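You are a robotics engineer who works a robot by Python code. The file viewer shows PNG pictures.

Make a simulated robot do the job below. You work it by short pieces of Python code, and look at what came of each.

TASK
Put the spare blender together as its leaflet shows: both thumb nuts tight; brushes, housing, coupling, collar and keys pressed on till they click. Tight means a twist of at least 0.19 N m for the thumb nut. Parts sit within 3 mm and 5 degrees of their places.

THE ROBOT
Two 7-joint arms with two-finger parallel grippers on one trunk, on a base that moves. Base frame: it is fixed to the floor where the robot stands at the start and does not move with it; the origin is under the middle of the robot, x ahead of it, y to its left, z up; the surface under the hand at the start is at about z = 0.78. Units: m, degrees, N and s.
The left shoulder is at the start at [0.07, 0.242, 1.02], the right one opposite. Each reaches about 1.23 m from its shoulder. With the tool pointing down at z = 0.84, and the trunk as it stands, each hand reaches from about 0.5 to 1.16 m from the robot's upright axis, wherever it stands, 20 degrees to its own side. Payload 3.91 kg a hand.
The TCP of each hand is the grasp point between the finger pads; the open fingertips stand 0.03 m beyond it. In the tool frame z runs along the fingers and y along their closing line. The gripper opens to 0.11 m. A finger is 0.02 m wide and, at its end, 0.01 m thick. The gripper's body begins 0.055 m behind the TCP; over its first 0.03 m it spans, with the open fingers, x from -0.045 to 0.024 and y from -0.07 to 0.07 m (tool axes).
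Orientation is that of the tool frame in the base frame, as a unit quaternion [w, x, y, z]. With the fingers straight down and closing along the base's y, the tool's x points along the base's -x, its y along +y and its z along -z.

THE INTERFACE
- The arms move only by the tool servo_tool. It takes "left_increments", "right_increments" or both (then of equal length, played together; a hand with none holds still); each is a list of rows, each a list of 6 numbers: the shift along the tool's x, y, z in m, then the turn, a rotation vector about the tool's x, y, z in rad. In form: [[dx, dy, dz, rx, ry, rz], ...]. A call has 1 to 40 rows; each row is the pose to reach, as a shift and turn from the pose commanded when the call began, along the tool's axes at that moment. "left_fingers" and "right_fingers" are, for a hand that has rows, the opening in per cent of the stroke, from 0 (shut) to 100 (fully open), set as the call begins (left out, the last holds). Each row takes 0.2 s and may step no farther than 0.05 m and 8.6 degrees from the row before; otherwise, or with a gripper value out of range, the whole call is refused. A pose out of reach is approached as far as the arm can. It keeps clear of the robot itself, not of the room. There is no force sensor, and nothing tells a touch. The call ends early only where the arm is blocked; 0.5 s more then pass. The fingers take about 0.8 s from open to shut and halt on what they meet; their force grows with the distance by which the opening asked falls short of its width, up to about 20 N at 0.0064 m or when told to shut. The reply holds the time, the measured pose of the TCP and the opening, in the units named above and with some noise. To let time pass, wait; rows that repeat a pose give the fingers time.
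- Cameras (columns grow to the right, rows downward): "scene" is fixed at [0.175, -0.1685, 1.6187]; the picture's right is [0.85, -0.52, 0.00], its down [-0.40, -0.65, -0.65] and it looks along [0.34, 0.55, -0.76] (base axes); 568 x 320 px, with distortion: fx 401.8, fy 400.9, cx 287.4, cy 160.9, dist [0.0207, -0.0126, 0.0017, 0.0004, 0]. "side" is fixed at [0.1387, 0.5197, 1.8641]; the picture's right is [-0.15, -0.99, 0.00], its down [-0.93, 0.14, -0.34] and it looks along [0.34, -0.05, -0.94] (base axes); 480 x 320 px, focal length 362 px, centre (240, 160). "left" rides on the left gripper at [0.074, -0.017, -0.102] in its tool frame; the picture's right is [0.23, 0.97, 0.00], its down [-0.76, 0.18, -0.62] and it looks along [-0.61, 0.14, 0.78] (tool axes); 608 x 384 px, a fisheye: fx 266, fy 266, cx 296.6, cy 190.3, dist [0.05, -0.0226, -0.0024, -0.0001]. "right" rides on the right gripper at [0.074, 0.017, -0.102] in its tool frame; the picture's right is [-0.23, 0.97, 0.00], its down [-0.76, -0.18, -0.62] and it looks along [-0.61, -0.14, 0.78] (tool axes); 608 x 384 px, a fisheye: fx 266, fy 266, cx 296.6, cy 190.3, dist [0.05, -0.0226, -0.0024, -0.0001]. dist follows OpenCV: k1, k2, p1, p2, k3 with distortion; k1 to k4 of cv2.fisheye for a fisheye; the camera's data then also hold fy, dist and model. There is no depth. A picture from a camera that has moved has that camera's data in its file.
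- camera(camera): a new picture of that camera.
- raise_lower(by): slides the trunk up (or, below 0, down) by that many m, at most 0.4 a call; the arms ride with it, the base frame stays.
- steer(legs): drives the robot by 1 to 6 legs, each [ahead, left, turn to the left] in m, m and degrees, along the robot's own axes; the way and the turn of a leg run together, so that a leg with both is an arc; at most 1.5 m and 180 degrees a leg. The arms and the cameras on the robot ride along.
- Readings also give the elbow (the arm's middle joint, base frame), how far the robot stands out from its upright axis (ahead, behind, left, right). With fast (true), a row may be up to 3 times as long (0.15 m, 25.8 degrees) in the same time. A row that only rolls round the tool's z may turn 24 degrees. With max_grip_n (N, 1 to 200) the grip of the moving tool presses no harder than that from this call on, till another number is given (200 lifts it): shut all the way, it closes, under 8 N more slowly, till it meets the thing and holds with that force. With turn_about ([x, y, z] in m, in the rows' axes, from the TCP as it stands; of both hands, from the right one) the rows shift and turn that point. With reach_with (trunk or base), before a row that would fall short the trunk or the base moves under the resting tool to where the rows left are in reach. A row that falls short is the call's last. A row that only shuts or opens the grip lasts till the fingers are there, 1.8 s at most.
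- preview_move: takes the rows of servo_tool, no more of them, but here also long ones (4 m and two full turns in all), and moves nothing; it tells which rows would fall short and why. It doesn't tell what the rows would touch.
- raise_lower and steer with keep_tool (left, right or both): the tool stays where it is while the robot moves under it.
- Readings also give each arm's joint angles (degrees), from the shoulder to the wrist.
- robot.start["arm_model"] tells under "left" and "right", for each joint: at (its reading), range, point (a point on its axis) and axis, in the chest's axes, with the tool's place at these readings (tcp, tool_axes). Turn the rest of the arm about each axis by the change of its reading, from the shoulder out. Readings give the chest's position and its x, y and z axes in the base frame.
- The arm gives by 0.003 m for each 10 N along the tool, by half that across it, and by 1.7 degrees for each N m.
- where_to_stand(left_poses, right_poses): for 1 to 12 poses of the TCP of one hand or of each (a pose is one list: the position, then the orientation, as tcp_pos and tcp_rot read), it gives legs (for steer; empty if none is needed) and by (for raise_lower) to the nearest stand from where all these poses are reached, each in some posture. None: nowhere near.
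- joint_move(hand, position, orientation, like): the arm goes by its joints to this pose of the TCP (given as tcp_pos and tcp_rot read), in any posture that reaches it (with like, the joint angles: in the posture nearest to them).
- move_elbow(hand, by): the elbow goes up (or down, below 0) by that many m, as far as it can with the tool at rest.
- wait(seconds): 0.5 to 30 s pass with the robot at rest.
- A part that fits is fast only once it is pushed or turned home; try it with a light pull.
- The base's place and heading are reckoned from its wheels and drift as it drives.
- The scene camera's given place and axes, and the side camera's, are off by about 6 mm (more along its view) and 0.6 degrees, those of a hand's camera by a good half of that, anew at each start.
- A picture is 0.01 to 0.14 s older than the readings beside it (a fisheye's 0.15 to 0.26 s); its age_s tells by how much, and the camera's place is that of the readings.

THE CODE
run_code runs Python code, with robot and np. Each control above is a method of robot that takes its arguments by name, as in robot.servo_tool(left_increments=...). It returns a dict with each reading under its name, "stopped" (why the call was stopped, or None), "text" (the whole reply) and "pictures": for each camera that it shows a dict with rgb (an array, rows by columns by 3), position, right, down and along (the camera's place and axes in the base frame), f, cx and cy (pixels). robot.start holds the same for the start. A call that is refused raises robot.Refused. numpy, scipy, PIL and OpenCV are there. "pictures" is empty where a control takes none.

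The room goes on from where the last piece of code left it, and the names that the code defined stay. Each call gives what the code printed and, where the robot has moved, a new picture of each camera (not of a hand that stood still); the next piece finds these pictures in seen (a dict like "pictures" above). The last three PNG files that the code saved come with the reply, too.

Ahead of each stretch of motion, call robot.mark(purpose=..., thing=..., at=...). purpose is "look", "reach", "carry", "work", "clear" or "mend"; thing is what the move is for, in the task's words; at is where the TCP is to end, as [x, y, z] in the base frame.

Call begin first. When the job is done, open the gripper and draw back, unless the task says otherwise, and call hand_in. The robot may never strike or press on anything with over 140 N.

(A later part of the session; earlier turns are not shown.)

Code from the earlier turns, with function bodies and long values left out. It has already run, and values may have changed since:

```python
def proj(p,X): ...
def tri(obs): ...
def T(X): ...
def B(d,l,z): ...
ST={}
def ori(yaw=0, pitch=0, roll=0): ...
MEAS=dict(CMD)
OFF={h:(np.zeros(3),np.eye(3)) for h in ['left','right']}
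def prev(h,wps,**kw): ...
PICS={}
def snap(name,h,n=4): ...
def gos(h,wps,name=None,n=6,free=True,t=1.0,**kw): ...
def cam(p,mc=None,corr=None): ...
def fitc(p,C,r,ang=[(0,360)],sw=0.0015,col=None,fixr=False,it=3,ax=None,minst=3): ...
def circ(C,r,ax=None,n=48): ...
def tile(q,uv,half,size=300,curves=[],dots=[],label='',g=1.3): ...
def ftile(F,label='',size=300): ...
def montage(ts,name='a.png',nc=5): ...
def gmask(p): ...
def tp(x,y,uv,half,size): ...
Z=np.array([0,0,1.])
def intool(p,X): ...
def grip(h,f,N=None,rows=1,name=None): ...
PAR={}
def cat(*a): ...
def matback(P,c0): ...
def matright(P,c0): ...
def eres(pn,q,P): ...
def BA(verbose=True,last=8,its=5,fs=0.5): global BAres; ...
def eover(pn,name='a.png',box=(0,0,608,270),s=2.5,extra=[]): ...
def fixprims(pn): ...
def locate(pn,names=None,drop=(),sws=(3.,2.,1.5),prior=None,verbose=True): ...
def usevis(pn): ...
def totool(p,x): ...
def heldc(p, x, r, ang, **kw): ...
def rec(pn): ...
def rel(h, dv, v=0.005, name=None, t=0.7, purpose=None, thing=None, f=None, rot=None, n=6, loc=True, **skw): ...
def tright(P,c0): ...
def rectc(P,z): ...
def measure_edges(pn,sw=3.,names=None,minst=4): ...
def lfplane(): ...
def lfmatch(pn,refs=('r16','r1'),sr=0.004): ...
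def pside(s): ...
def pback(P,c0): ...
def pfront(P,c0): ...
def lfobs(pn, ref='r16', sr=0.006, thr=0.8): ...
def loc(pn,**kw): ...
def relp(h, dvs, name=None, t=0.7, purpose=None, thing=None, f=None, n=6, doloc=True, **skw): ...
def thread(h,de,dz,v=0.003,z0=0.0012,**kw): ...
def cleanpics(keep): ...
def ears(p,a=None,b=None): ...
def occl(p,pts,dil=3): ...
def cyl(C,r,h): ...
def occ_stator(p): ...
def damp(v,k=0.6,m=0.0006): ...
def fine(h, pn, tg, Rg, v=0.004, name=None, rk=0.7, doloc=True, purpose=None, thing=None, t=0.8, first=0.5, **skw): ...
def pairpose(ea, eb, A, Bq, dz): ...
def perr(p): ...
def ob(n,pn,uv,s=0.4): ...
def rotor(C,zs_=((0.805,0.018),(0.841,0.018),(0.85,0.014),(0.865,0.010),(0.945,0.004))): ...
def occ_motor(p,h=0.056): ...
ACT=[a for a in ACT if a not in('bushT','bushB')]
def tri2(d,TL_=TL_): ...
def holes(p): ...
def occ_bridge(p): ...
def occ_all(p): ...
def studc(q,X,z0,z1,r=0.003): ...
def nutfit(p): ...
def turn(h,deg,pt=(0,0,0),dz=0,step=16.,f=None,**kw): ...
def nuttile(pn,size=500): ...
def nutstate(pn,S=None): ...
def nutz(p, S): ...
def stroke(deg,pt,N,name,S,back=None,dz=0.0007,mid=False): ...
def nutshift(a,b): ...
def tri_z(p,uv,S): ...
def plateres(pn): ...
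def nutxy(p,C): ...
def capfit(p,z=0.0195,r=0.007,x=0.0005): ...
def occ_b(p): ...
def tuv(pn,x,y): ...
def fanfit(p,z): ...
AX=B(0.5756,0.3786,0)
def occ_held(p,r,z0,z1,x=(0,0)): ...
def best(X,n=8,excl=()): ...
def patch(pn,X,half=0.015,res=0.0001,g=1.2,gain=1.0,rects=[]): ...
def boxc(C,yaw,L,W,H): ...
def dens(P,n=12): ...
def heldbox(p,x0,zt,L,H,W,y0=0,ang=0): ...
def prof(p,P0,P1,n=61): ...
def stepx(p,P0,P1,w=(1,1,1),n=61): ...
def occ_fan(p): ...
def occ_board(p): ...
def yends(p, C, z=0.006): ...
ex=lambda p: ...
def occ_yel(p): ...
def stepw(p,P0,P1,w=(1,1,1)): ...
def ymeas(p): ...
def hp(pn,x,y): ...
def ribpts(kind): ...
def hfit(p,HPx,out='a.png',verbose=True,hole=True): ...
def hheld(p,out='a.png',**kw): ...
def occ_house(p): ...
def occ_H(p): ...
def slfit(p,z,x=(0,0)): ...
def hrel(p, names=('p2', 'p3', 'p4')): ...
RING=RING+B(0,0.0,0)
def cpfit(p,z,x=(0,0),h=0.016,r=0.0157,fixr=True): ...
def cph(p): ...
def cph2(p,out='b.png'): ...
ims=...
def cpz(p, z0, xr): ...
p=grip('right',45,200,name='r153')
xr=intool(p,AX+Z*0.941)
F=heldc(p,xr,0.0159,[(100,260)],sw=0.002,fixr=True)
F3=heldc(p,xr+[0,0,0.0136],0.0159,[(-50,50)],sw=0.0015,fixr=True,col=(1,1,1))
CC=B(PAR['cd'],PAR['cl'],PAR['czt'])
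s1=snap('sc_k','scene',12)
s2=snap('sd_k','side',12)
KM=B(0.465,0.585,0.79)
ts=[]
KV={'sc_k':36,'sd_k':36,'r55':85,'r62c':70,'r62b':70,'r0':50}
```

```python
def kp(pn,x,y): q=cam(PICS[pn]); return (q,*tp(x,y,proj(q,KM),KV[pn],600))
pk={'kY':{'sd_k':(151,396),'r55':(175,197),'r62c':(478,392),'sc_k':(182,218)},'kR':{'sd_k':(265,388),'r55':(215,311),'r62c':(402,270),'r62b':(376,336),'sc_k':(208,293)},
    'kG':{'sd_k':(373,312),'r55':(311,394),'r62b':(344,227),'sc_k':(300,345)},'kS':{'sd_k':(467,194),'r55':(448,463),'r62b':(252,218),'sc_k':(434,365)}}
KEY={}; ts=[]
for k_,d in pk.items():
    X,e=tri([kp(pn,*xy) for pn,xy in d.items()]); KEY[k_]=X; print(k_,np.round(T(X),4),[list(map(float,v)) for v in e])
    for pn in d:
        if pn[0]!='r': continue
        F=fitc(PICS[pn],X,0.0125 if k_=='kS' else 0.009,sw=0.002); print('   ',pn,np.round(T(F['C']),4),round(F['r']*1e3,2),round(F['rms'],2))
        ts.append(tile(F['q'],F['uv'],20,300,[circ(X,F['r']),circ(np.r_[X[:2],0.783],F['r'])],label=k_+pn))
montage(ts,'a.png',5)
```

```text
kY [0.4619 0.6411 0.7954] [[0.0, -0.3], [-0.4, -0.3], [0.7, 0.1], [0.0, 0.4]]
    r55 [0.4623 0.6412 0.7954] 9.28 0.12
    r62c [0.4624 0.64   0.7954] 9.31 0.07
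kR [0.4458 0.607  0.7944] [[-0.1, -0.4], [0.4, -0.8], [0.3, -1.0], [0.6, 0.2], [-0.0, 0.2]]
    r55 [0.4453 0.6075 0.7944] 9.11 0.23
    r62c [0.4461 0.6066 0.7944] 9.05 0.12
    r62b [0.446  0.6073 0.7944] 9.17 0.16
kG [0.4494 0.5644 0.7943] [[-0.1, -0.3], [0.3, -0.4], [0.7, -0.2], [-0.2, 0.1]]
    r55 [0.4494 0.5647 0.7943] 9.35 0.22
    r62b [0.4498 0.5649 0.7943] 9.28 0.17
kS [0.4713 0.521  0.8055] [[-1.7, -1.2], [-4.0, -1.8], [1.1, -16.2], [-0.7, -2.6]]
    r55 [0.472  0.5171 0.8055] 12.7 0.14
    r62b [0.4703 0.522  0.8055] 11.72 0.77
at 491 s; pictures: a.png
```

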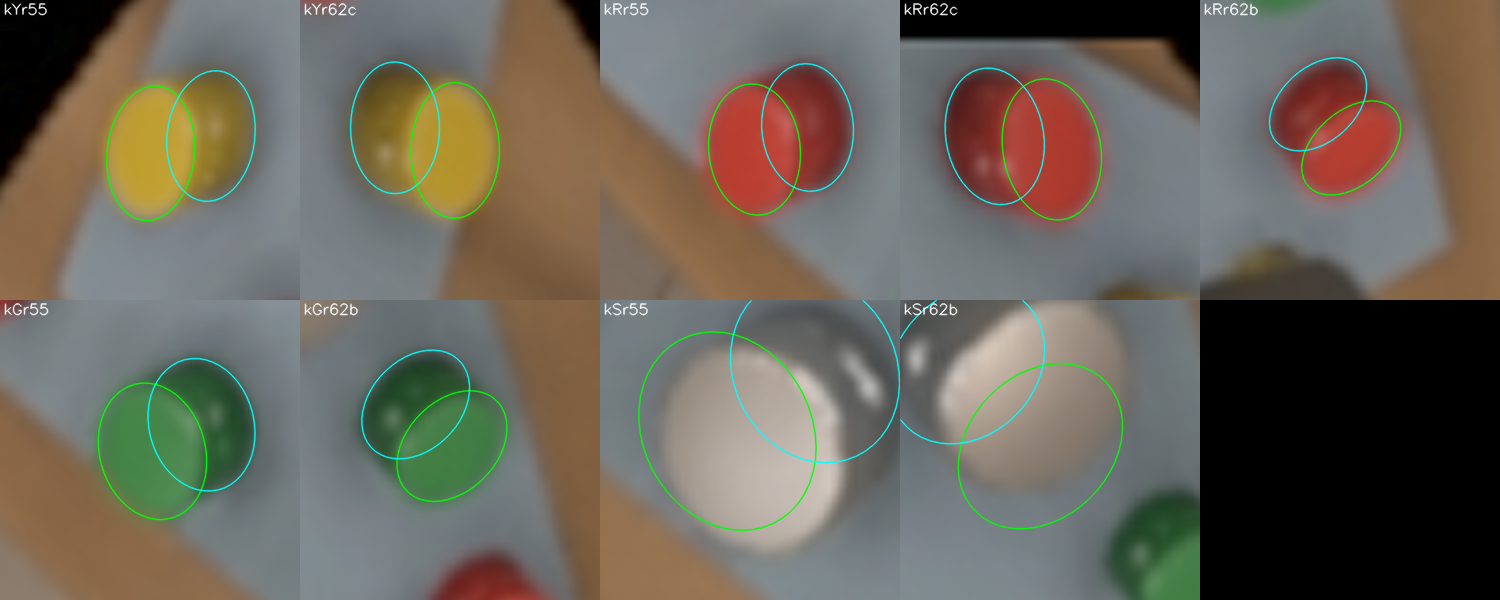

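```python
d={'sd_k':(467,194),'r55':(448,463),'r62b':(252,118),'sc_k':(434,365)}
X,e=tri([kp(pn,*xy) for pn,xy in d.items()]); KEY['kS']=X; print(np.round(T(X),4),[list(map(float,v)) for v in e]); ts=[]
for pn in ('r55','r62b','r58a'):
    F=fitc(PICS[pn],X,0.013,sw=0.002); print('   ',pn,np.round(T(F['C']),4),round(F['r']*1e3,2),round(F['rms'],2))
    ts.append(tile(F['q'],F['uv'],26,400,[circ(X,F['r']),circ(np.r_[X[:2],0.783],F['r'])],label=pn))
montage(ts,'a.png')
# size of the hand camera and gripper body, seen from the fixed cameras now
t,R=cam(PICS['r153'])['tool2']; cc=t+R@np.array([0.074,0.017,-0.102])
body=[dens(np.array([t+R@np.array([x,y,z]) for x,y in((-.045,-.07),(.024,-.07),(.024,.07),(-.045,.07),(-.045,-.07))])) for z in(-0.055,-0.085)]
ims=[]
for s_ in (s1,s2):
    q=cam(s_); ims.append(tile(q,proj(q,t+Z*0.08),60,750,body,[cc],g=1.8))
montage(ims,'b.png')
```

```text
[0.468  0.5183 0.7987] [[-0.0, -0.4], [-0.0, -0.2], [0.3, 0.0], [-0.3, 0.2]]
    r55 [0.4669 0.5184 0.7987] 13.11 0.13
    r62b [0.4677 0.5186 0.7987] 12.86 0.25
    r58a [0.4671 0.5184 0.7987] 13.1 0.16
at 491 s; pictures: a.png, b.png
```

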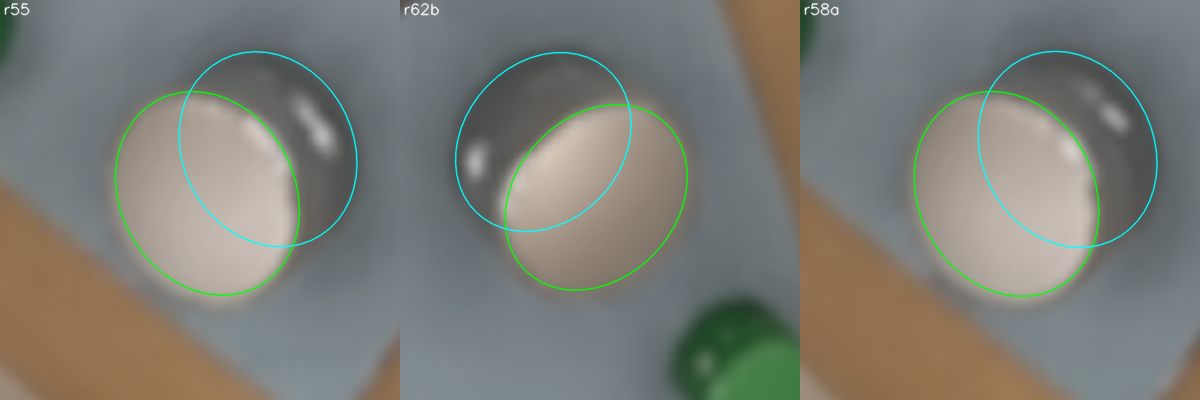

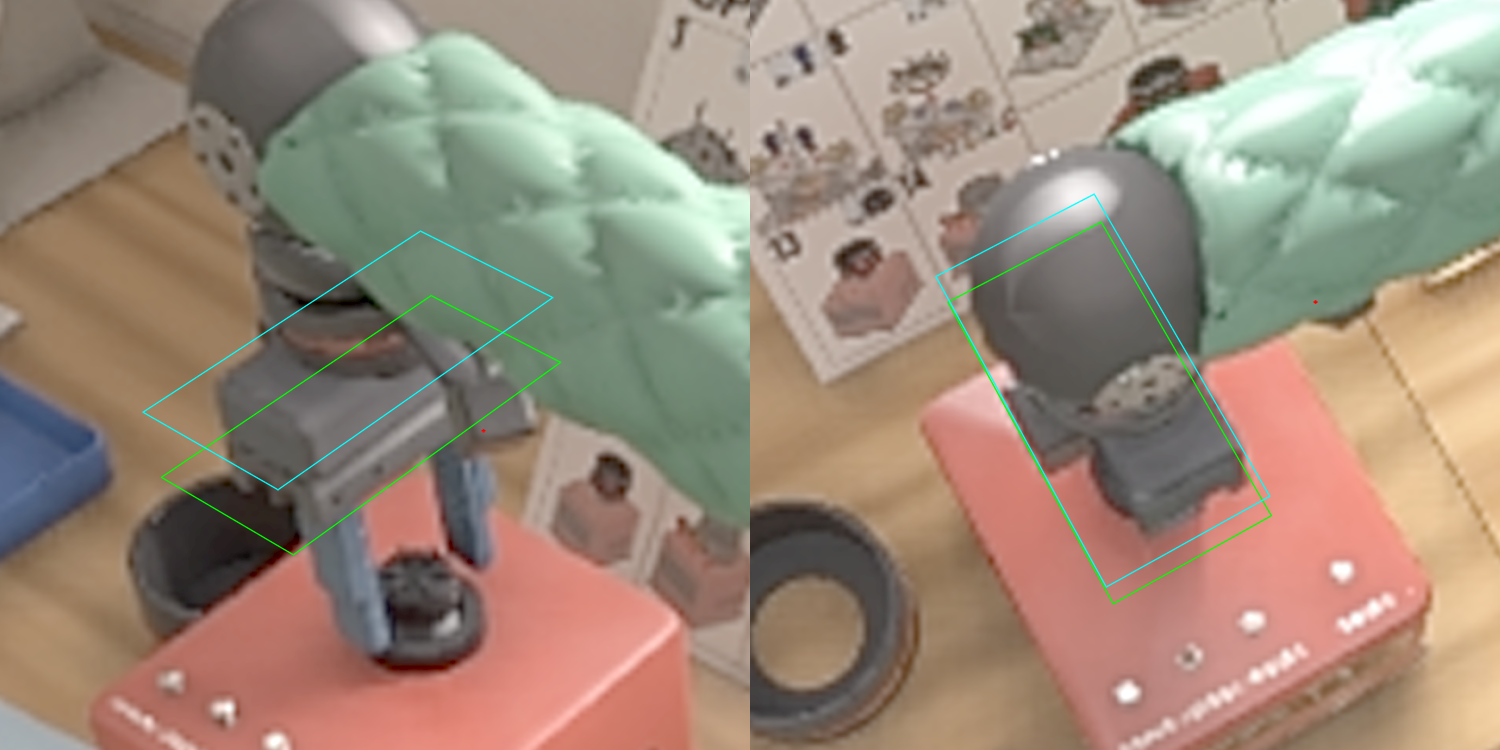

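```python
p0=cam(PICS['r153'])['tool2'][0]; cc=T(CC); Rg=ori(90)
OFF['right']=(B(-0.0048,-0.0002,0.0040),OFF['right'][1])
wps=[(p0+Z*0.02,Rg,0.012),(B(0.60,0.50,0.98),Rg,0.035),(B(cc[0],cc[1],0.94),Rg,0.03),(B(cc[0],cc[1],0.895),Rg,0.022),(B(cc[0],cc[1],0.873),Rg,0.01)]
tx=prev('right',wps); print(tx)
def colfit(p,z,x=(0,0),out='a.png',fixr=False):
    r={'rimF':heldc(p,[*x,z],0.0526,[(-60,60)],sw=0.0025,fixr=fixr),'hole':heldc(p,[*x,z+0.054],0.027,[(100,260)],sw=0.0025,fixr=fixr)}
    for n,f_ in r.items(): print(n,np.round(f_['x']*1e3,2),round(f_['r']*1e3,2),round(f_['rms'],2),f_['n'])
    q=cam(p); montage([ftile(f_,n,500) for n,f_ in r.items()]+[tile(q,r['rimF']['uv'],140,500,g=2.0)],out); return r
if 'every row' in tx:
    p=gos('right',wps,'r154',purpose='reach',thing='collar',f=100,t=0.8)
    occ_H(p); loc('r154'); x=intool(p,CC); print(np.round(x*1e3,1)); colfit(p,x[2],x[:2])
```

```text
every row is in reach
right t 495.4 d 0.6204 l 0.5511 z 0.8727 yaw 89.64 pitch -0.12 roll 0.14 w 0.1100 | err mm [ 1.25 -1.04 -0.3 ] deg [-0.12  0.14 -0.36] off [-3.5 -1.2  3.7] q [ 78   4 -92  88  78 -86  -6]
r154 vision: d 0.6196 l 0.5516 z 0.8728 yaw 89.85 pitch -0.08 roll 0.09 corr [-0.79  0.4   0.09] [ 0.04 -0.04  0.21] sd [0.19 0.18 0.14] med 0.20 n 92
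   true-cmd [-4.34 -0.84  3.8 ] [ 0.05 -0.24 -0.02] [77.9, 3.7, -92.2, 87.8, 77.8, -86.4, -6.1]
[-0.7  0.4 38. ]
rimF [ 0.24  0.57 37.97] 52.59 0.1 30
hole [-0.81 -0.14 91.97] 26.89 0.04 40
at 495 s; pictures: scene, right, side, a.png
```

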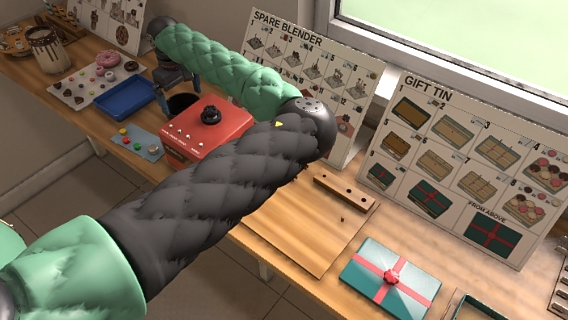

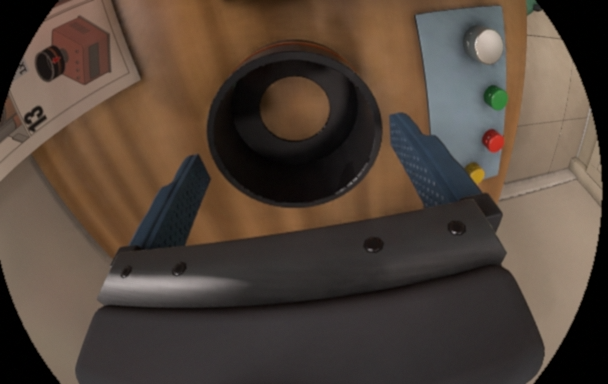

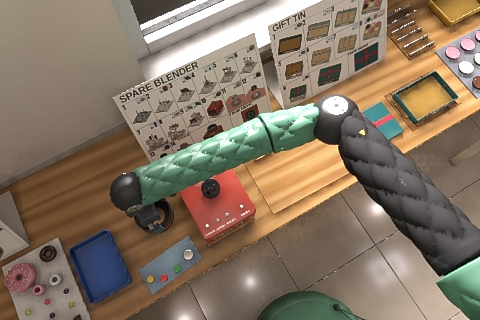

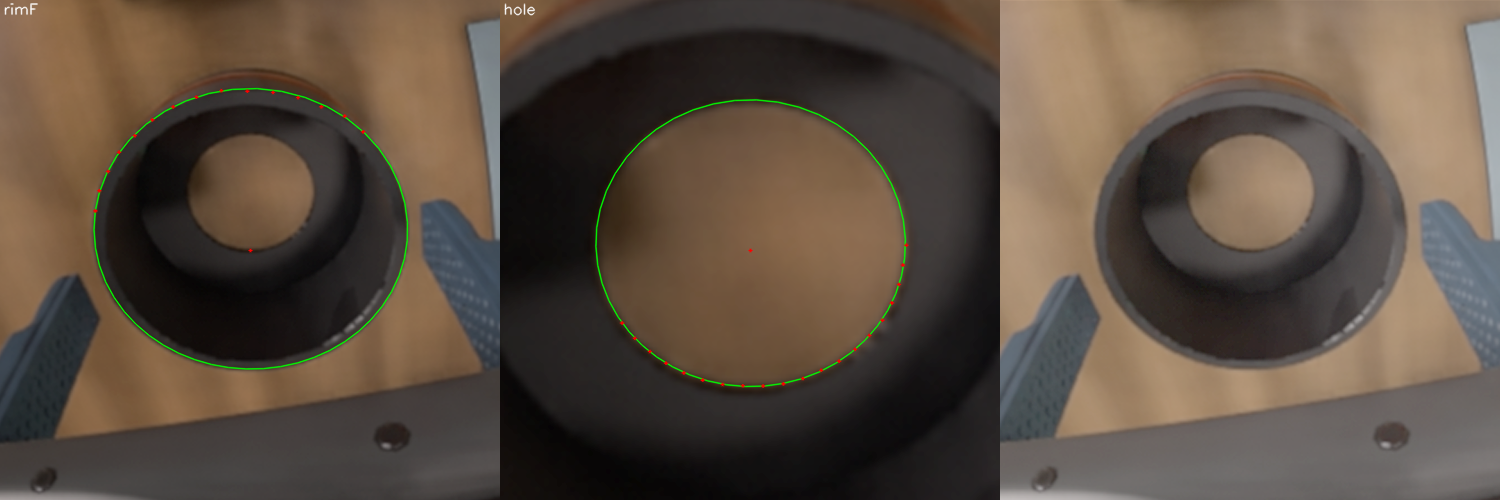

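```python
t,R=cam(PICS['r154'])['tool2']
p=fine('right','r154',t+R@np.array([-0.0005,0.0002,0.038-0.012]),ori(90),v=0.006,name='r155',purpose='reach',thing='collar',t=0.7)
print(ST['stopped']); occ_H(p); loc('r155'); x=intool(p,CC); print(np.round(x*1e3,1)); ZK=x[2]; r_=colfit(p,ZK,x[:2],fixr=True)
```

```text
right t 497.6 w 0.1100
None
r155 vision: d 0.6192 l 0.5519 z 0.8474 yaw 89.83 pitch -0.09 roll 0.04 corr [-0.23 -0.3  -0.9 ] [ 0.02 -0.09  0.15] sd [0.14 0.14 0.11] med 0.17 n 75
   true-cmd [-4.57 -0.79  4.43] [-0.02 -0.23 -0.15] [76.4, 3.5, -93.0, 86.8, 76.4, -85.2, -6.5]
[-0.3  0.1 12.6]
rimF [ 0.69  0.34 12.6 ] 52.6 0.08 30
hole [-0.27 -0.4  66.6 ] 27.0 0.11 40
at 498 s; pictures: scene, right, side, a.png
```

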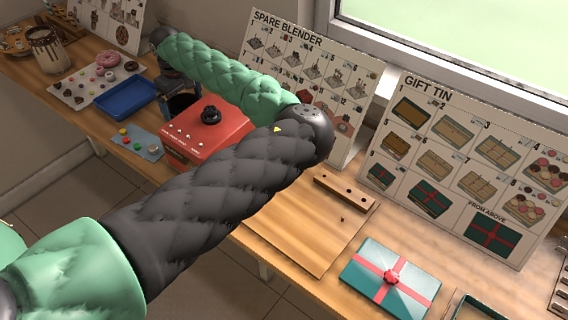

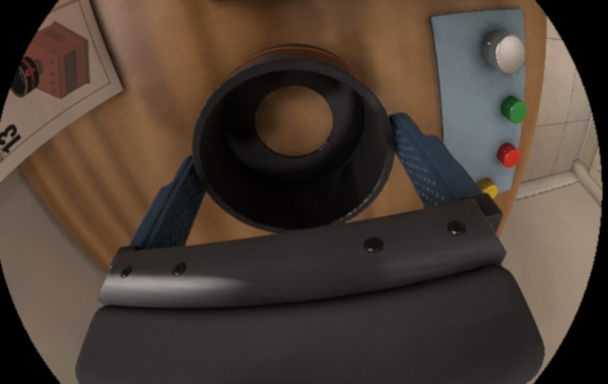

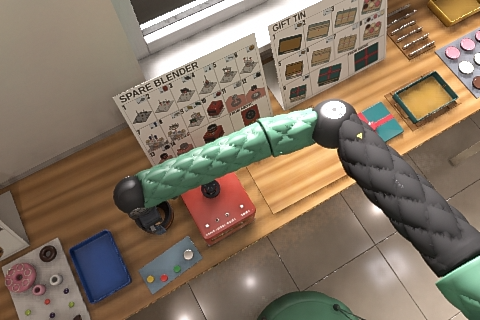

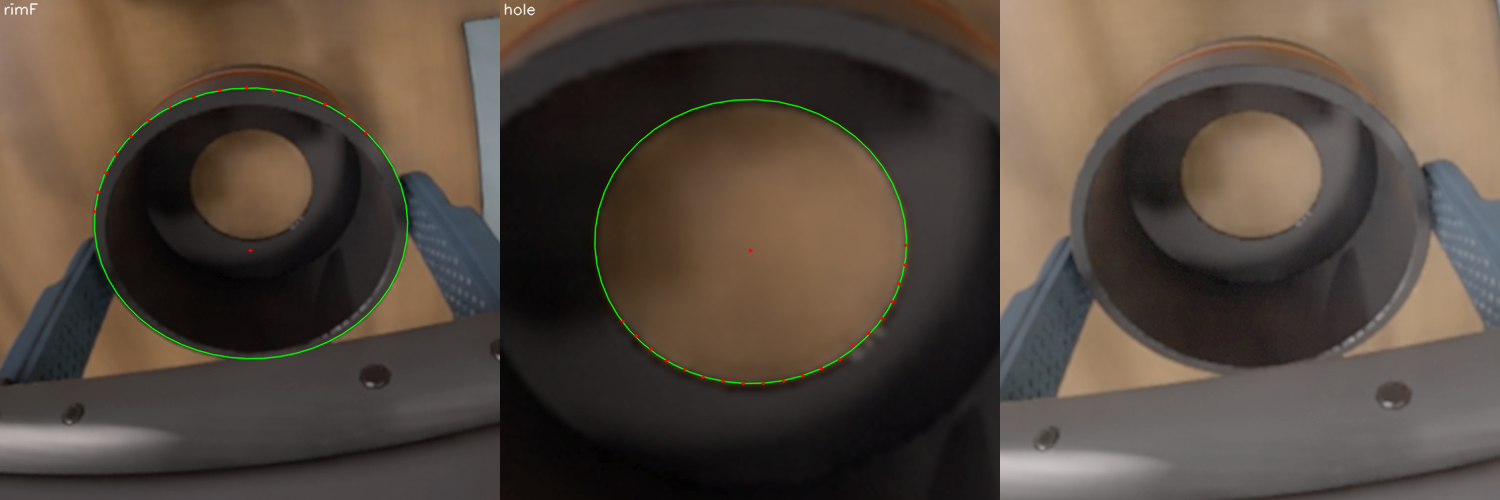

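```python
robot.mark(purpose='reach',thing='collar',at=[round(float(x),4) for x in MEAS['right'][0]])
grip('right',0,7); print(ST['stopped'])
if not ST['stopped']:
    p=relp('right',[(0,0,0.0003),(0,0,0.003),(0,0,0.010),(0,0,0.022)],name='r156',doloc=False,purpose='carry',thing='collar',t=0.5,f=0,max_grip_n=200)
    print(ST['stopped']); colfit(p,ZK,(0,0),fixr=True)
for n in ('colT','colB','colH'):
    if n in ACT: ACT.remove(n)
for k_,X in KEY.items():
    for pn in ('r154','r155'):
        q=cam(PICS[pn]); uv=proj(q,X)
        if gmask(PICS[pn])[int(uv[1])+6,int(uv[0])]==0: continue
        F=fitc(PICS[pn],X,0.013 if k_=='kS' else 0.0093,sw=0.002,ang=[(90,270)],fixr=True); print(k_,pn,np.round(T(F['C']-X)*1e3,2),round(F['rms'],2))
```

```text
right t 498.9 w 0.1068 d 0.6191 l 0.5523 z 0.8471 yaw 90.19 pitch -0.19 roll 0.21
None
right t 500.6 d 0.6211 l 0.5543 z 0.8696 yaw 90.02 pitch -0.16 roll 0.20 w 0.1062 off [-2.7  1.7  4.6]
None
rimF [ 0.33  0.29 12.6 ] 52.6 0.11 29
hole [-1.91 -1.07 66.6 ] 27.0 0.27 40
kR r154 [-0.32 -0.15  0.  ] 0.16
kR r155 [-0.6  -0.12  0.  ] 0.19
kG r154 [ 0.13 -0.59  0.  ] 0.18
kG r155 [ 0.1  -0.34  0.  ] 0.1
kS r154 [-1.01 -0.45  0.  ] 0.06
kS r155 [-1.59 -0.19  0.  ] 0.22
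at 501 s; pictures: scene, right, side, a.png
```

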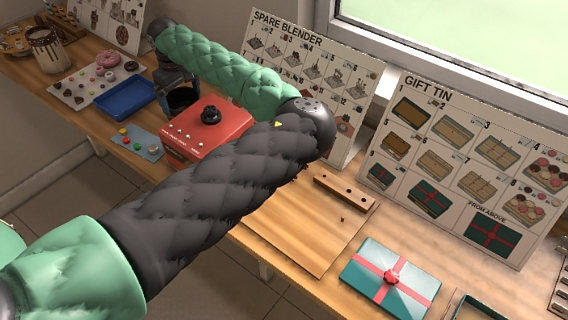

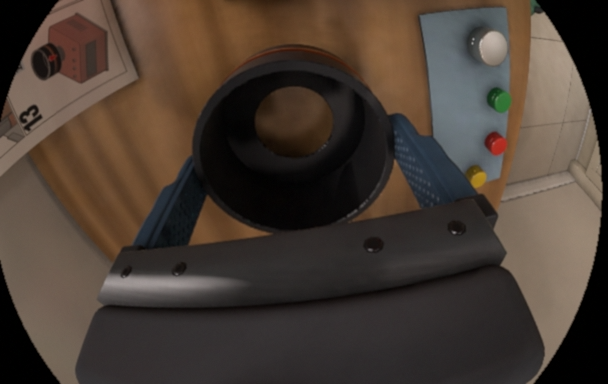

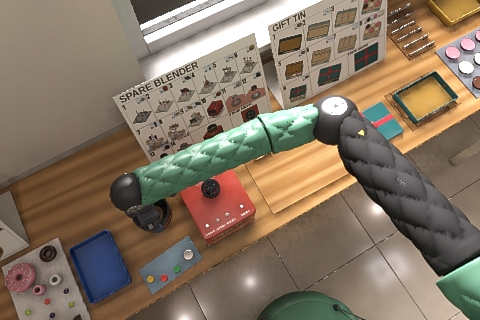

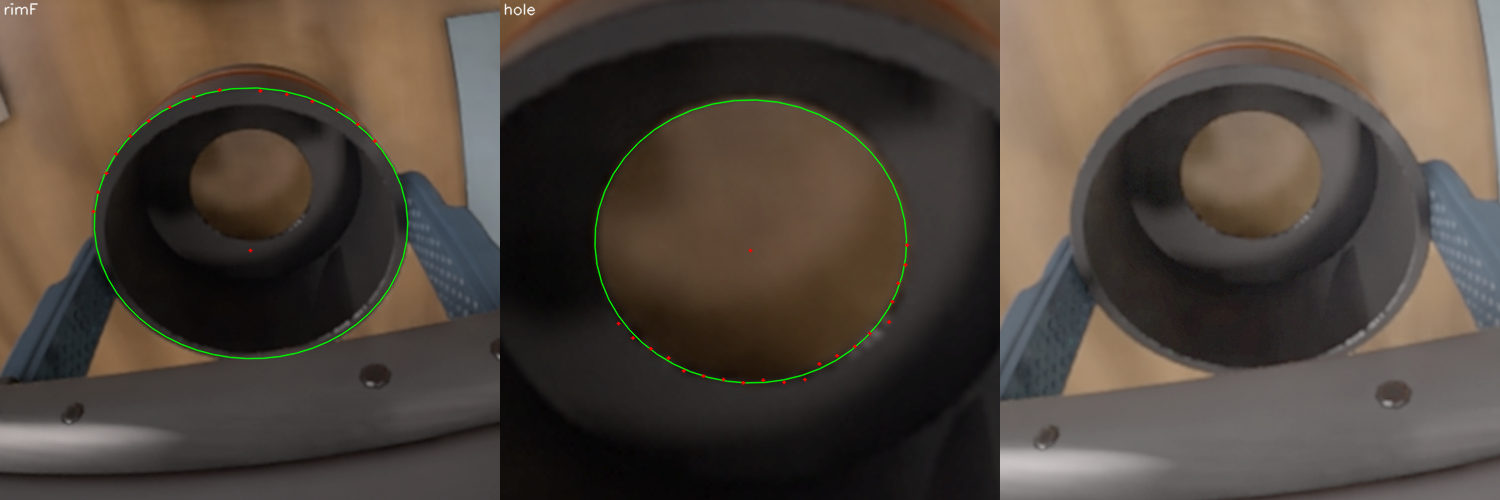

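```python
ts=[]
for pn in ('r155','r156'):
    p=PICS[pn]
    for nm,(z,r0,ang,col) in {'rim sides':(ZK,0.0526,[(35,70),(290,325),(115,150),(210,245)],None),'inner rim near':(ZK,0.0485,[(-60,60)],(1,1,1)),'hole near':(ZK+0.050,0.0265,[(-100,100)],(-1,-1,0)),'foot':(ZK+0.054,0.0533,[(-25,25)],(1,1,0))}.items():
        F=heldc(p,[0,0,z],r0,ang,sw=0.002,col=col,fixr=(nm=='foot'),minst=1.5); print(pn,nm,np.round(F['x']*1e3,2),round(F['r']*1e3,2),round(F['rms'],2),F['n']); ts.append(ftile(F,nm,400))
montage(ts,'a.png',4)
montage([tile(cam(PICS[pn]),proj(cam(PICS[pn]),totool(PICS[pn],[0,0,ZK+0.052])),48,700,g=2.6) for pn in ('r155','r156')],'b.png')
```

```text
r155 rim sides [ 0.39  0.06 12.6 ] 52.99 0.12 36
r155 inner rim near [-0.51 -0.02 12.6 ] 49.1 0.07 30
r155 hole near [7.40e-01 4.00e-02 6.26e+01] 26.23 0.07 50
r155 foot [-0.17 -0.68 66.6 ] 53.3 0.08 12
r156 rim sides [-0.58 -0.02 12.6 ] 53.16 0.11 36
r156 inner rim near [-1.33 -0.07 12.6 ] 49.41 0.12 30
r156 hole near [ 0.23 -0.16 62.6 ] 26.32 0.09 50
r156 foot [-0.62 -0.45 66.6 ] 53.3 0.05 13
at 501 s; pictures: a.png, b.png
```

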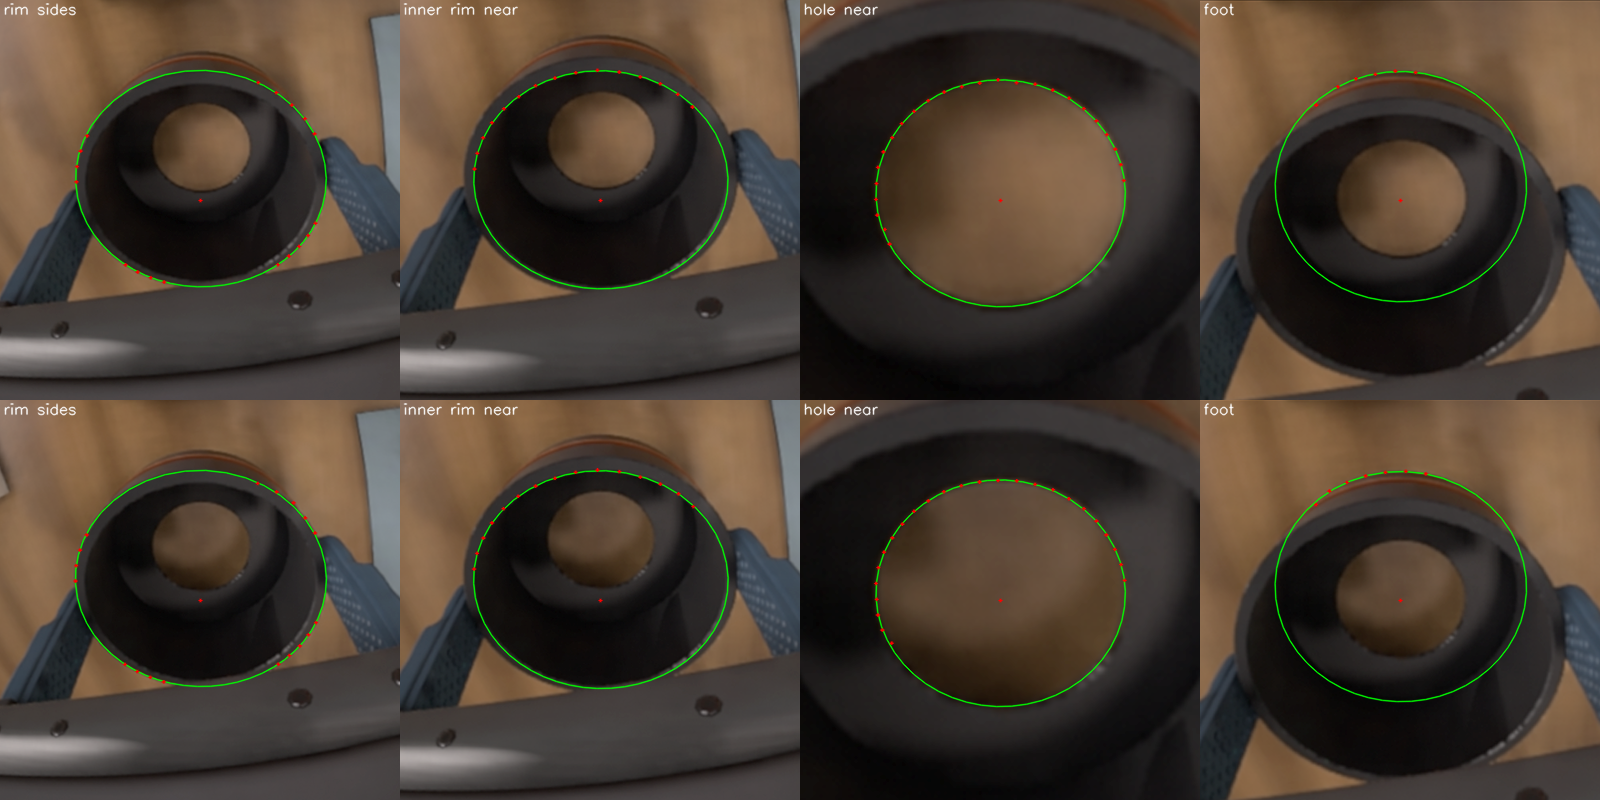

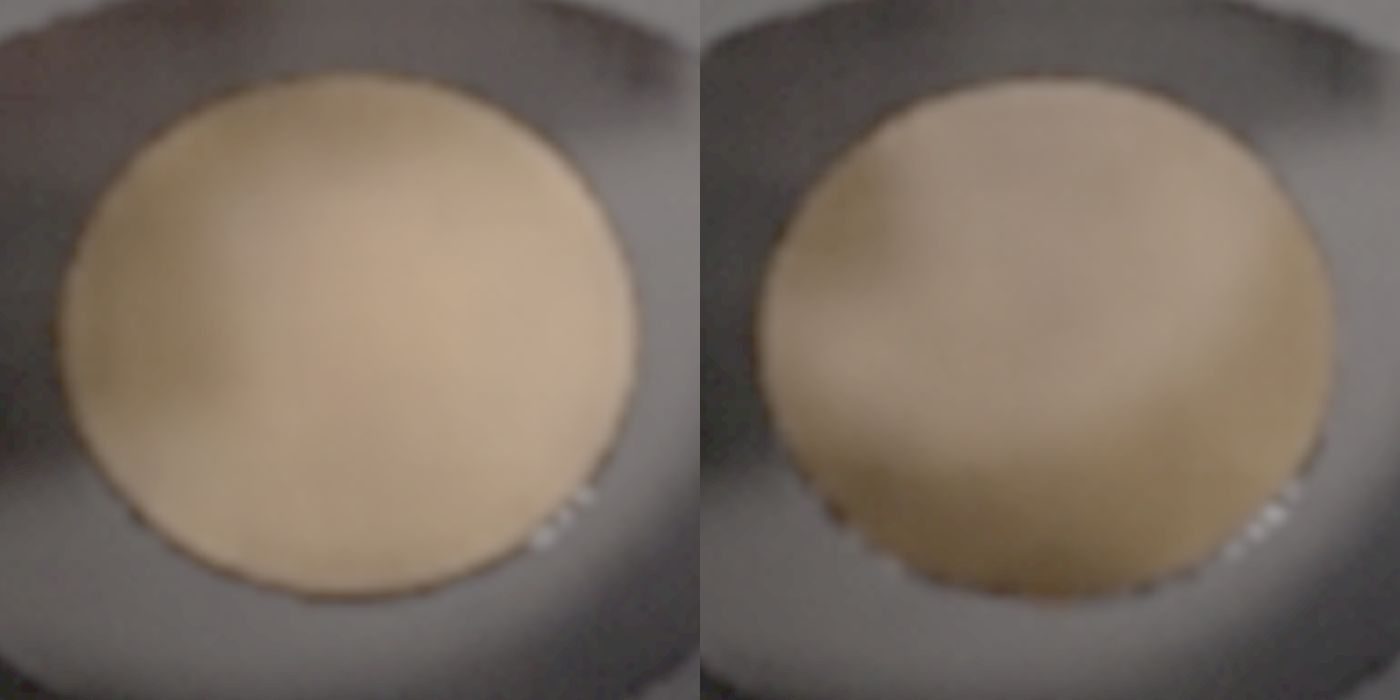

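```python
SB=np.array([-0.0006,-0.00015,0.0666]); Rg=ori(90,-0.12,0.12)
OFF['right']=(B(-0.0048,-0.0002,0.0043),OFF['right'][1])
RAX=B(0.5756,0.3791,0); c=T(RAX-Rg@np.array([SB[0],SB[1],SB[2]])*np.array([1,1,0]))
wps=[(B(0.618,0.548,0.975),Rg,0.035),(B(0.605,0.50,1.028),Rg,0.035),(B(c[0],c[1]+0.002,1.032),Rg,0.03),(B(c[0],c[1],1.012),Rg,0.012),(B(c[0],c[1],0.9222+SB[2]+0.005),Rg,0.008)]
tx=prev('right',wps); print(tx)
def occ_col(p): occ_H(p); occ_held(p,0.055,0.012,0.067)
def ringrel(p,out='a.png'):
    x=intool(p,RING); print('ring model',np.round(x*1e3,2))
    F=heldc(p,x,0.0177,[(-75,75)],sw=0.002,minst=1.5); print('ring inner',np.round(F['x']*1e3,2),round(F['r']*1e3,2),round(F['rms'],2),F['n'])
    q=cam(p); u=proj(q,totool(p,[0,0,0.063])); t,R=q['tool2']
    montage([tile(q,u,52,700,[circ(RING,0.0257),circ(totool(p,[-0.0006,-0.00015,0.064]),0.0263),circ(AX+Z*0.941,0.0159)],g=2.4),tile(q,u,52,700,g=2.4)],out)
if 'every row' in tx:
    p=gos('right',wps,'r157',purpose='carry',thing='collar',t=0.8)
    occ_col(p); loc('r157'); hrel(p); ringrel(p)
```

```text
every row is in reach
right t 504.7 d 0.5768 l 0.3799 z 0.9928 yaw 90.19 pitch -0.12 roll 0.02 w 0.1062 | err mm [ 1.17  1.23 -0.96] deg [-0.   -0.1   0.19] off [-3.6  1.   3.3] q [ 83  23 -86 110  84 -93  -4]
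r157 vision: d 0.5755 l 0.3794 z 0.9935 yaw 90.15 pitch -0.20 roll 0.08 corr [-1.28 -0.45  0.65] [-0.08  0.06 -0.04] sd [0.28 0.34 0.31] med 0.05 n 92
   true-cmd [-4.91  0.58  3.99] [-0.07 -0.24 -0.09] [83.3, 22.6, -86.2, 110.2, 84.3, -93.2, -4.1]
pins seen-model [[0.28, -0.31], [0.25, -0.17]]
ring model [ 0.1  -0.14 71.29]
ring inner [ 1.53  1.1  71.29] 16.28 0.21 36
at 505 s; pictures: scene, right, side, a.png
```

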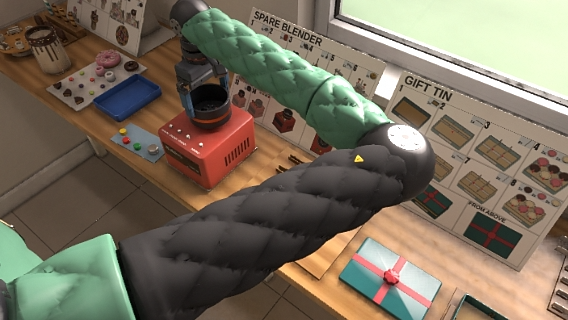

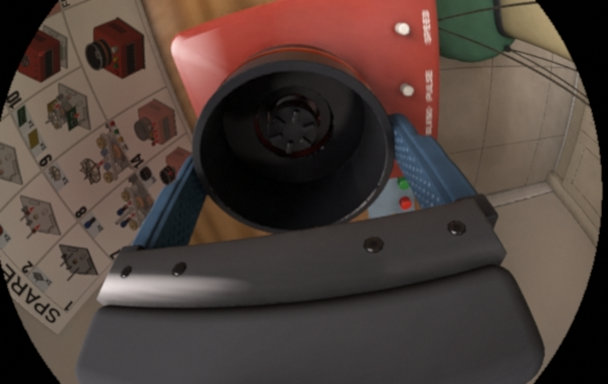

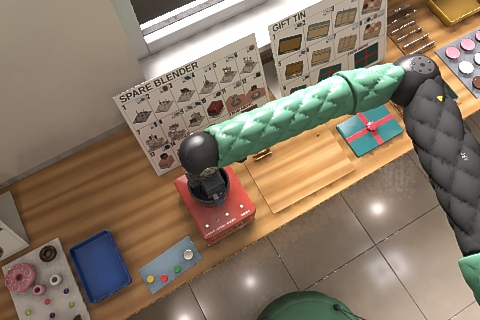

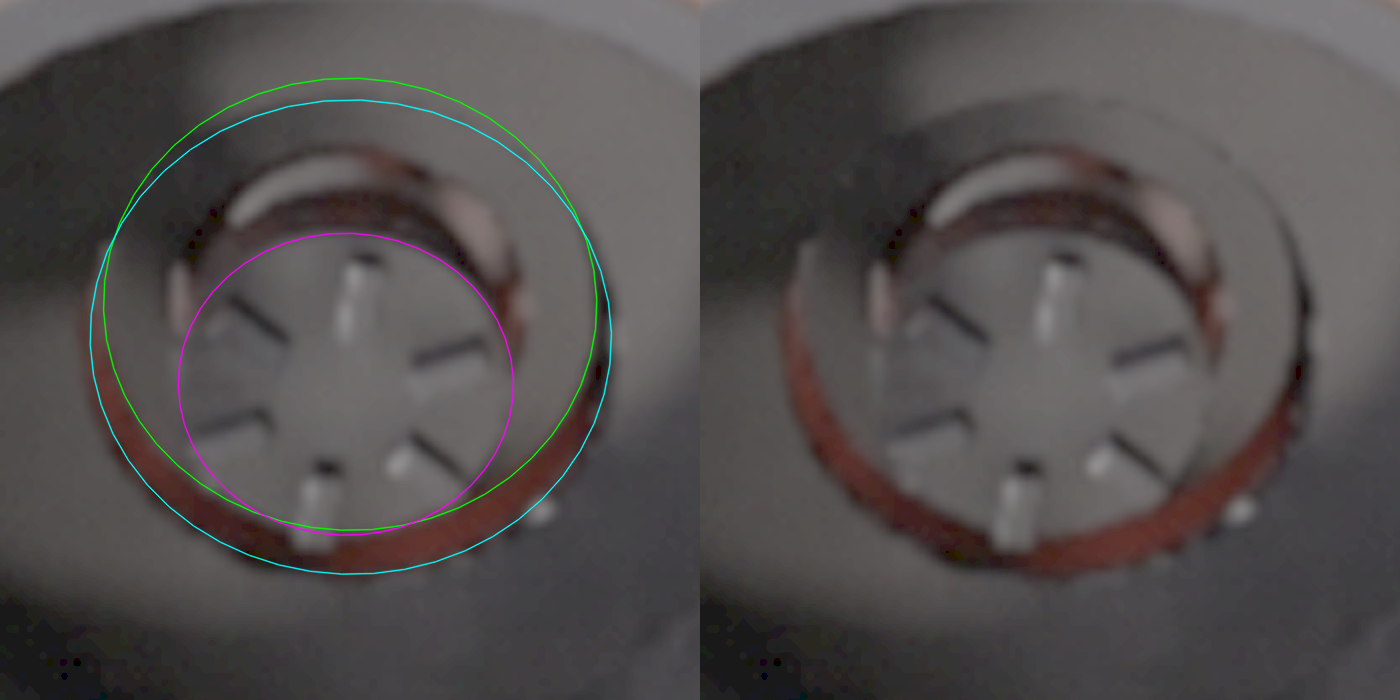

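```python
p=relp('right',[(0.0001,-0.0003,-z) for z in (0.002,0.004,0.006,0.008,0.011,0.0135)],name='r158',doloc=False,purpose='carry',thing='collar',t=0.6)
print(ST['stopped']); occ_col(p); loc('r158'); hrel(p); ringrel(p)
def colheld(p):
    F=heldc(p,[-0.0006,0,ZK],0.0531,[(35,70),(290,325),(115,150),(210,245)],sw=0.002,minst=1.5); F2=heldc(p,[-0.001,0,ZK],0.0493,[(-60,60)],sw=0.002,col=(1,1,1),fixr=True,minst=1.5)
    print('rim',np.round(F['x']*1e3,2),round(F['r']*1e3,2),'inner near',np.round(F2['x']*1e3,2))
colheld(PICS['r157']); colheld(p)
```

```text
right t 506.8 d 0.5773 l 0.3790 z 0.9809 yaw 90.14 pitch -0.27 roll 0.18 w 0.1062 off [-3.2  0.4  4.9]
None
r158 vision: d 0.5760 l 0.3789 z 0.9807 yaw 90.13 pitch -0.32 roll 0.27 corr [-1.3  -0.11 -0.25] [-0.05  0.09 -0.01] sd [0.26 0.34 0.31] med 0.06 n 78
   true-cmd [-4.51  0.33  4.65] [-0.19 -0.05 -0.11] [82.5, 22.6, -86.7, 110.0, 83.4, -92.7, -4.3]
pins seen-model [[0.1, 0.17], [0.13, -0.08]]
ring model [-0.52  0.19 58.45]
ring inner [ 1.97  1.67 58.45] 15.39 0.2 38
rim [-0.28 -0.05 12.6 ] 53.34 inner near [-1.26 -0.   12.6 ]
rim [-0.33 -0.02 12.6 ] 53.35 inner near [-1.28 -0.05 12.6 ]
at 507 s; pictures: scene, right, side, a.png
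```

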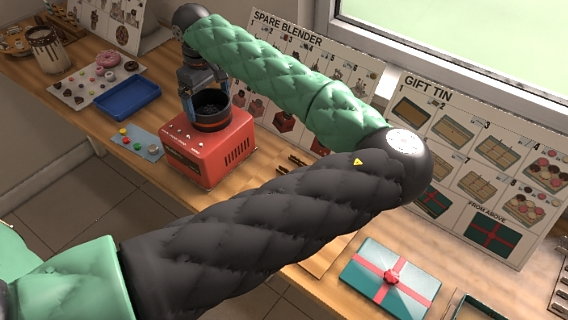

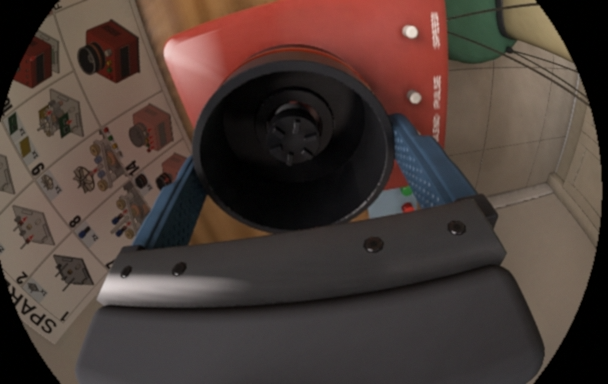

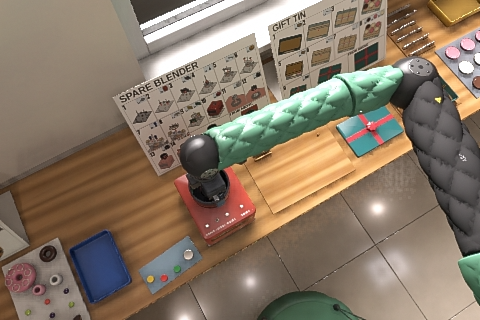

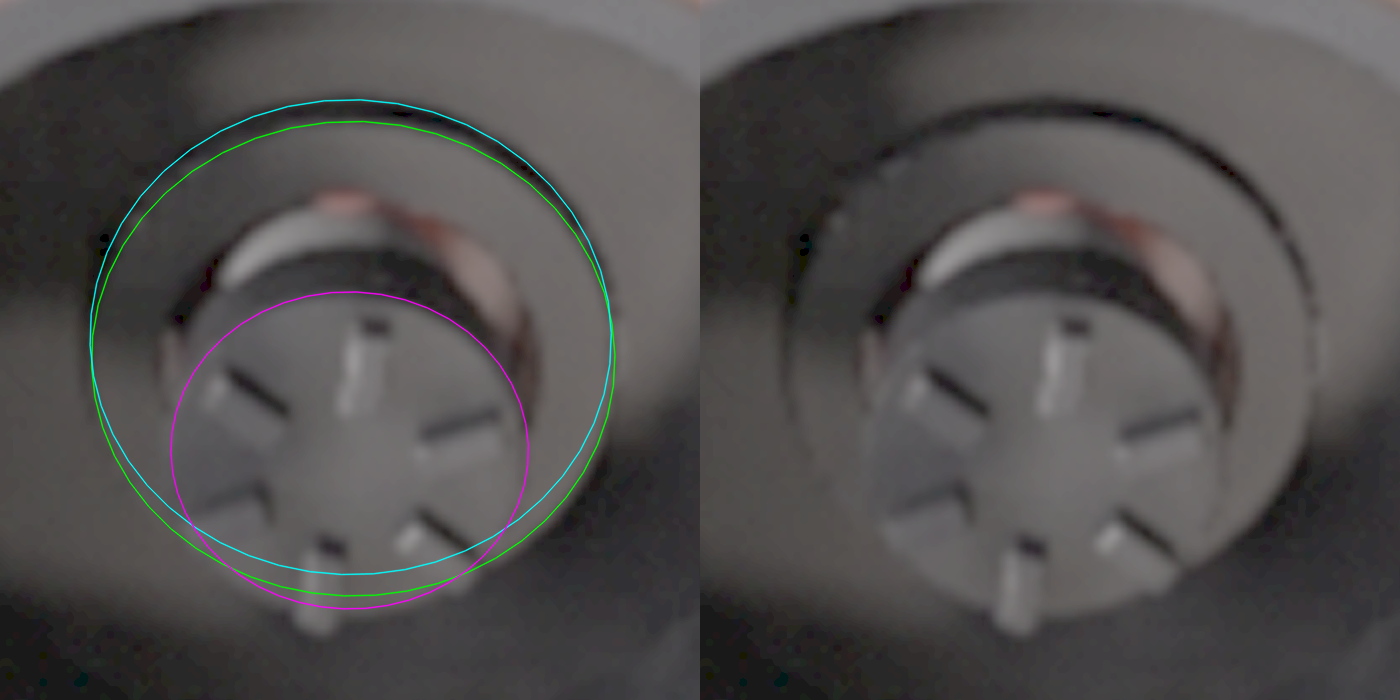

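```python
p=relp('right',[(-0.0002,0,-z) for z in (0.002,0.0045,0.007,0.009,0.0105,0.0115)],name='r159',doloc=False,purpose='work',thing='collar',t=0.5)
print(ST['stopped']); occ_col(p); loc('r159'); hrel(p); ringrel(p); colheld(p)
```

```text
right t 508.6 d 0.5751 l 0.3793 z 0.9787 yaw 90.09 pitch -0.10 roll -0.02 w 0.1062 off [-5.1  0.8 14.2]
None
r159 vision: d 0.5752 l 0.3786 z 0.9790 yaw 90.06 pitch -0.21 roll -0.05 corr [ 0.1  -0.67  0.32] [-0.11 -0.03 -0.03] sd [0.26 0.34 0.31] med 0.04 n 75
   true-cmd [-5.04  0.1  14.5 ] [-0.08 -0.37 -0.17] [82.2, 22.7, -86.7, 109.8, 83.0, -92.6, -4.5]
pins seen-model [[-0.0, 0.4], [0.02, 0.55]]
ring model [-0.64 -0.21 56.8 ]
ring inner [-2.39 -0.18 56.8 ] 18.66 0.35 37
rim [-0.4  -0.02 12.6 ] 53.4 inner near [-1.3  -0.15 12.6 ]
at 509 s; pictures: scene, side, a.png
```

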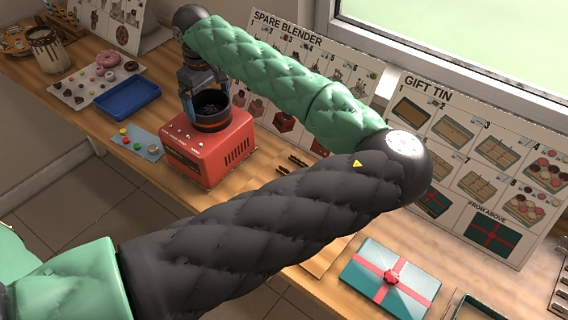

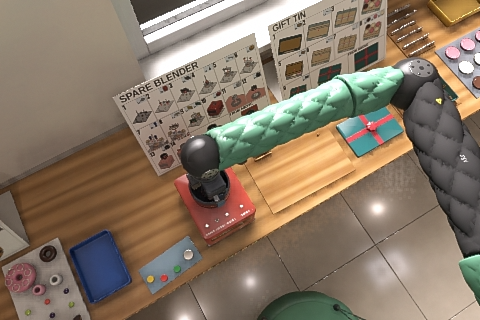

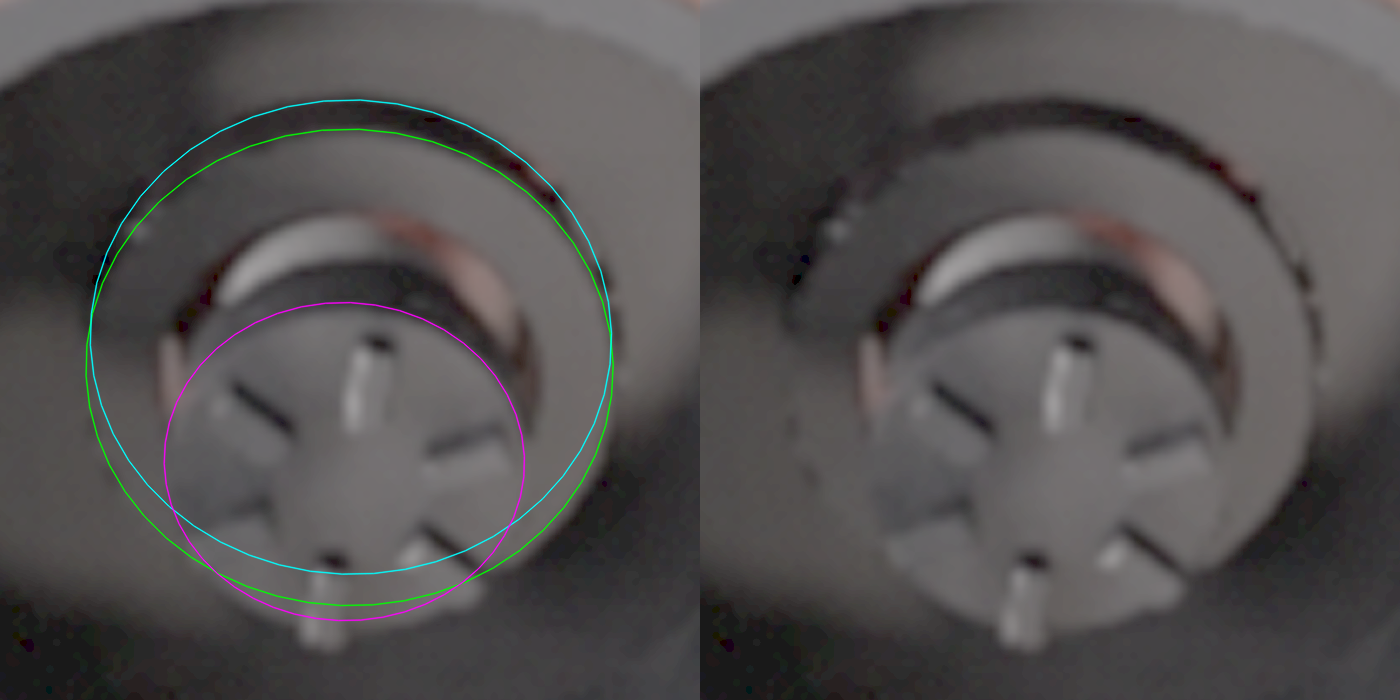

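```python
up=0.0145-0.0046
relp('right',[(0,0,z) for z in (up*0.4,up*0.8,up)],doloc=False,purpose='work',thing='collar',t=0.5)
p=relp('right',[(0,0,z) for z in (0.0001,0.0005,0.002,0.0035,0.0045)],name='r160',doloc=False,f=0,max_grip_n=3.0)
print(ST['stopped']); occ_col(p); loc('r160'); hrel(p); ringrel(p); colheld(p)
montage([tile(cam(PICS[pn]),(295,135),115,700,g=2.0,label=pn) for pn in ('r159','r160')],'b.png')
```

```text
right t 509.9 d 0.5751 l 0.3793 z 0.9787 yaw 90.09 pitch -0.09 roll -0.03 w 0.1062 off [-5.1  0.8  4.3]
right t 511.9 d 0.5761 l 0.3782 z 0.9812 yaw 90.11 pitch -0.18 roll -0.06 w 0.1066 off [-4.2 -0.4  2.3]
None
r160 vision: d 0.5753 l 0.3783 z 0.9815 yaw 90.11 pitch -0.22 roll -0.01 corr [-0.83  0.15  0.27] [-0.04  0.05 -0.  ] sd [0.26 0.34 0.31] med 0.05 n 75
   true-cmd [-5.03 -0.21  2.56] [-0.09 -0.33 -0.13] [83.1, 22.8, -87.0, 110.3, 83.7, -92.4, -4.1]
pins seen-model [[0.21, -0.19], [0.26, -0.11]]
ring model [-0.97 -0.24 59.26]
ring inner [ 0.15  1.33 59.26] 15.95 0.17 38
rim [ 1.1   0.26 12.6 ] 52.54 inner near [-0.61  0.47 12.6 ]
at 512 s; pictures: scene, side, a.png, b.png
```

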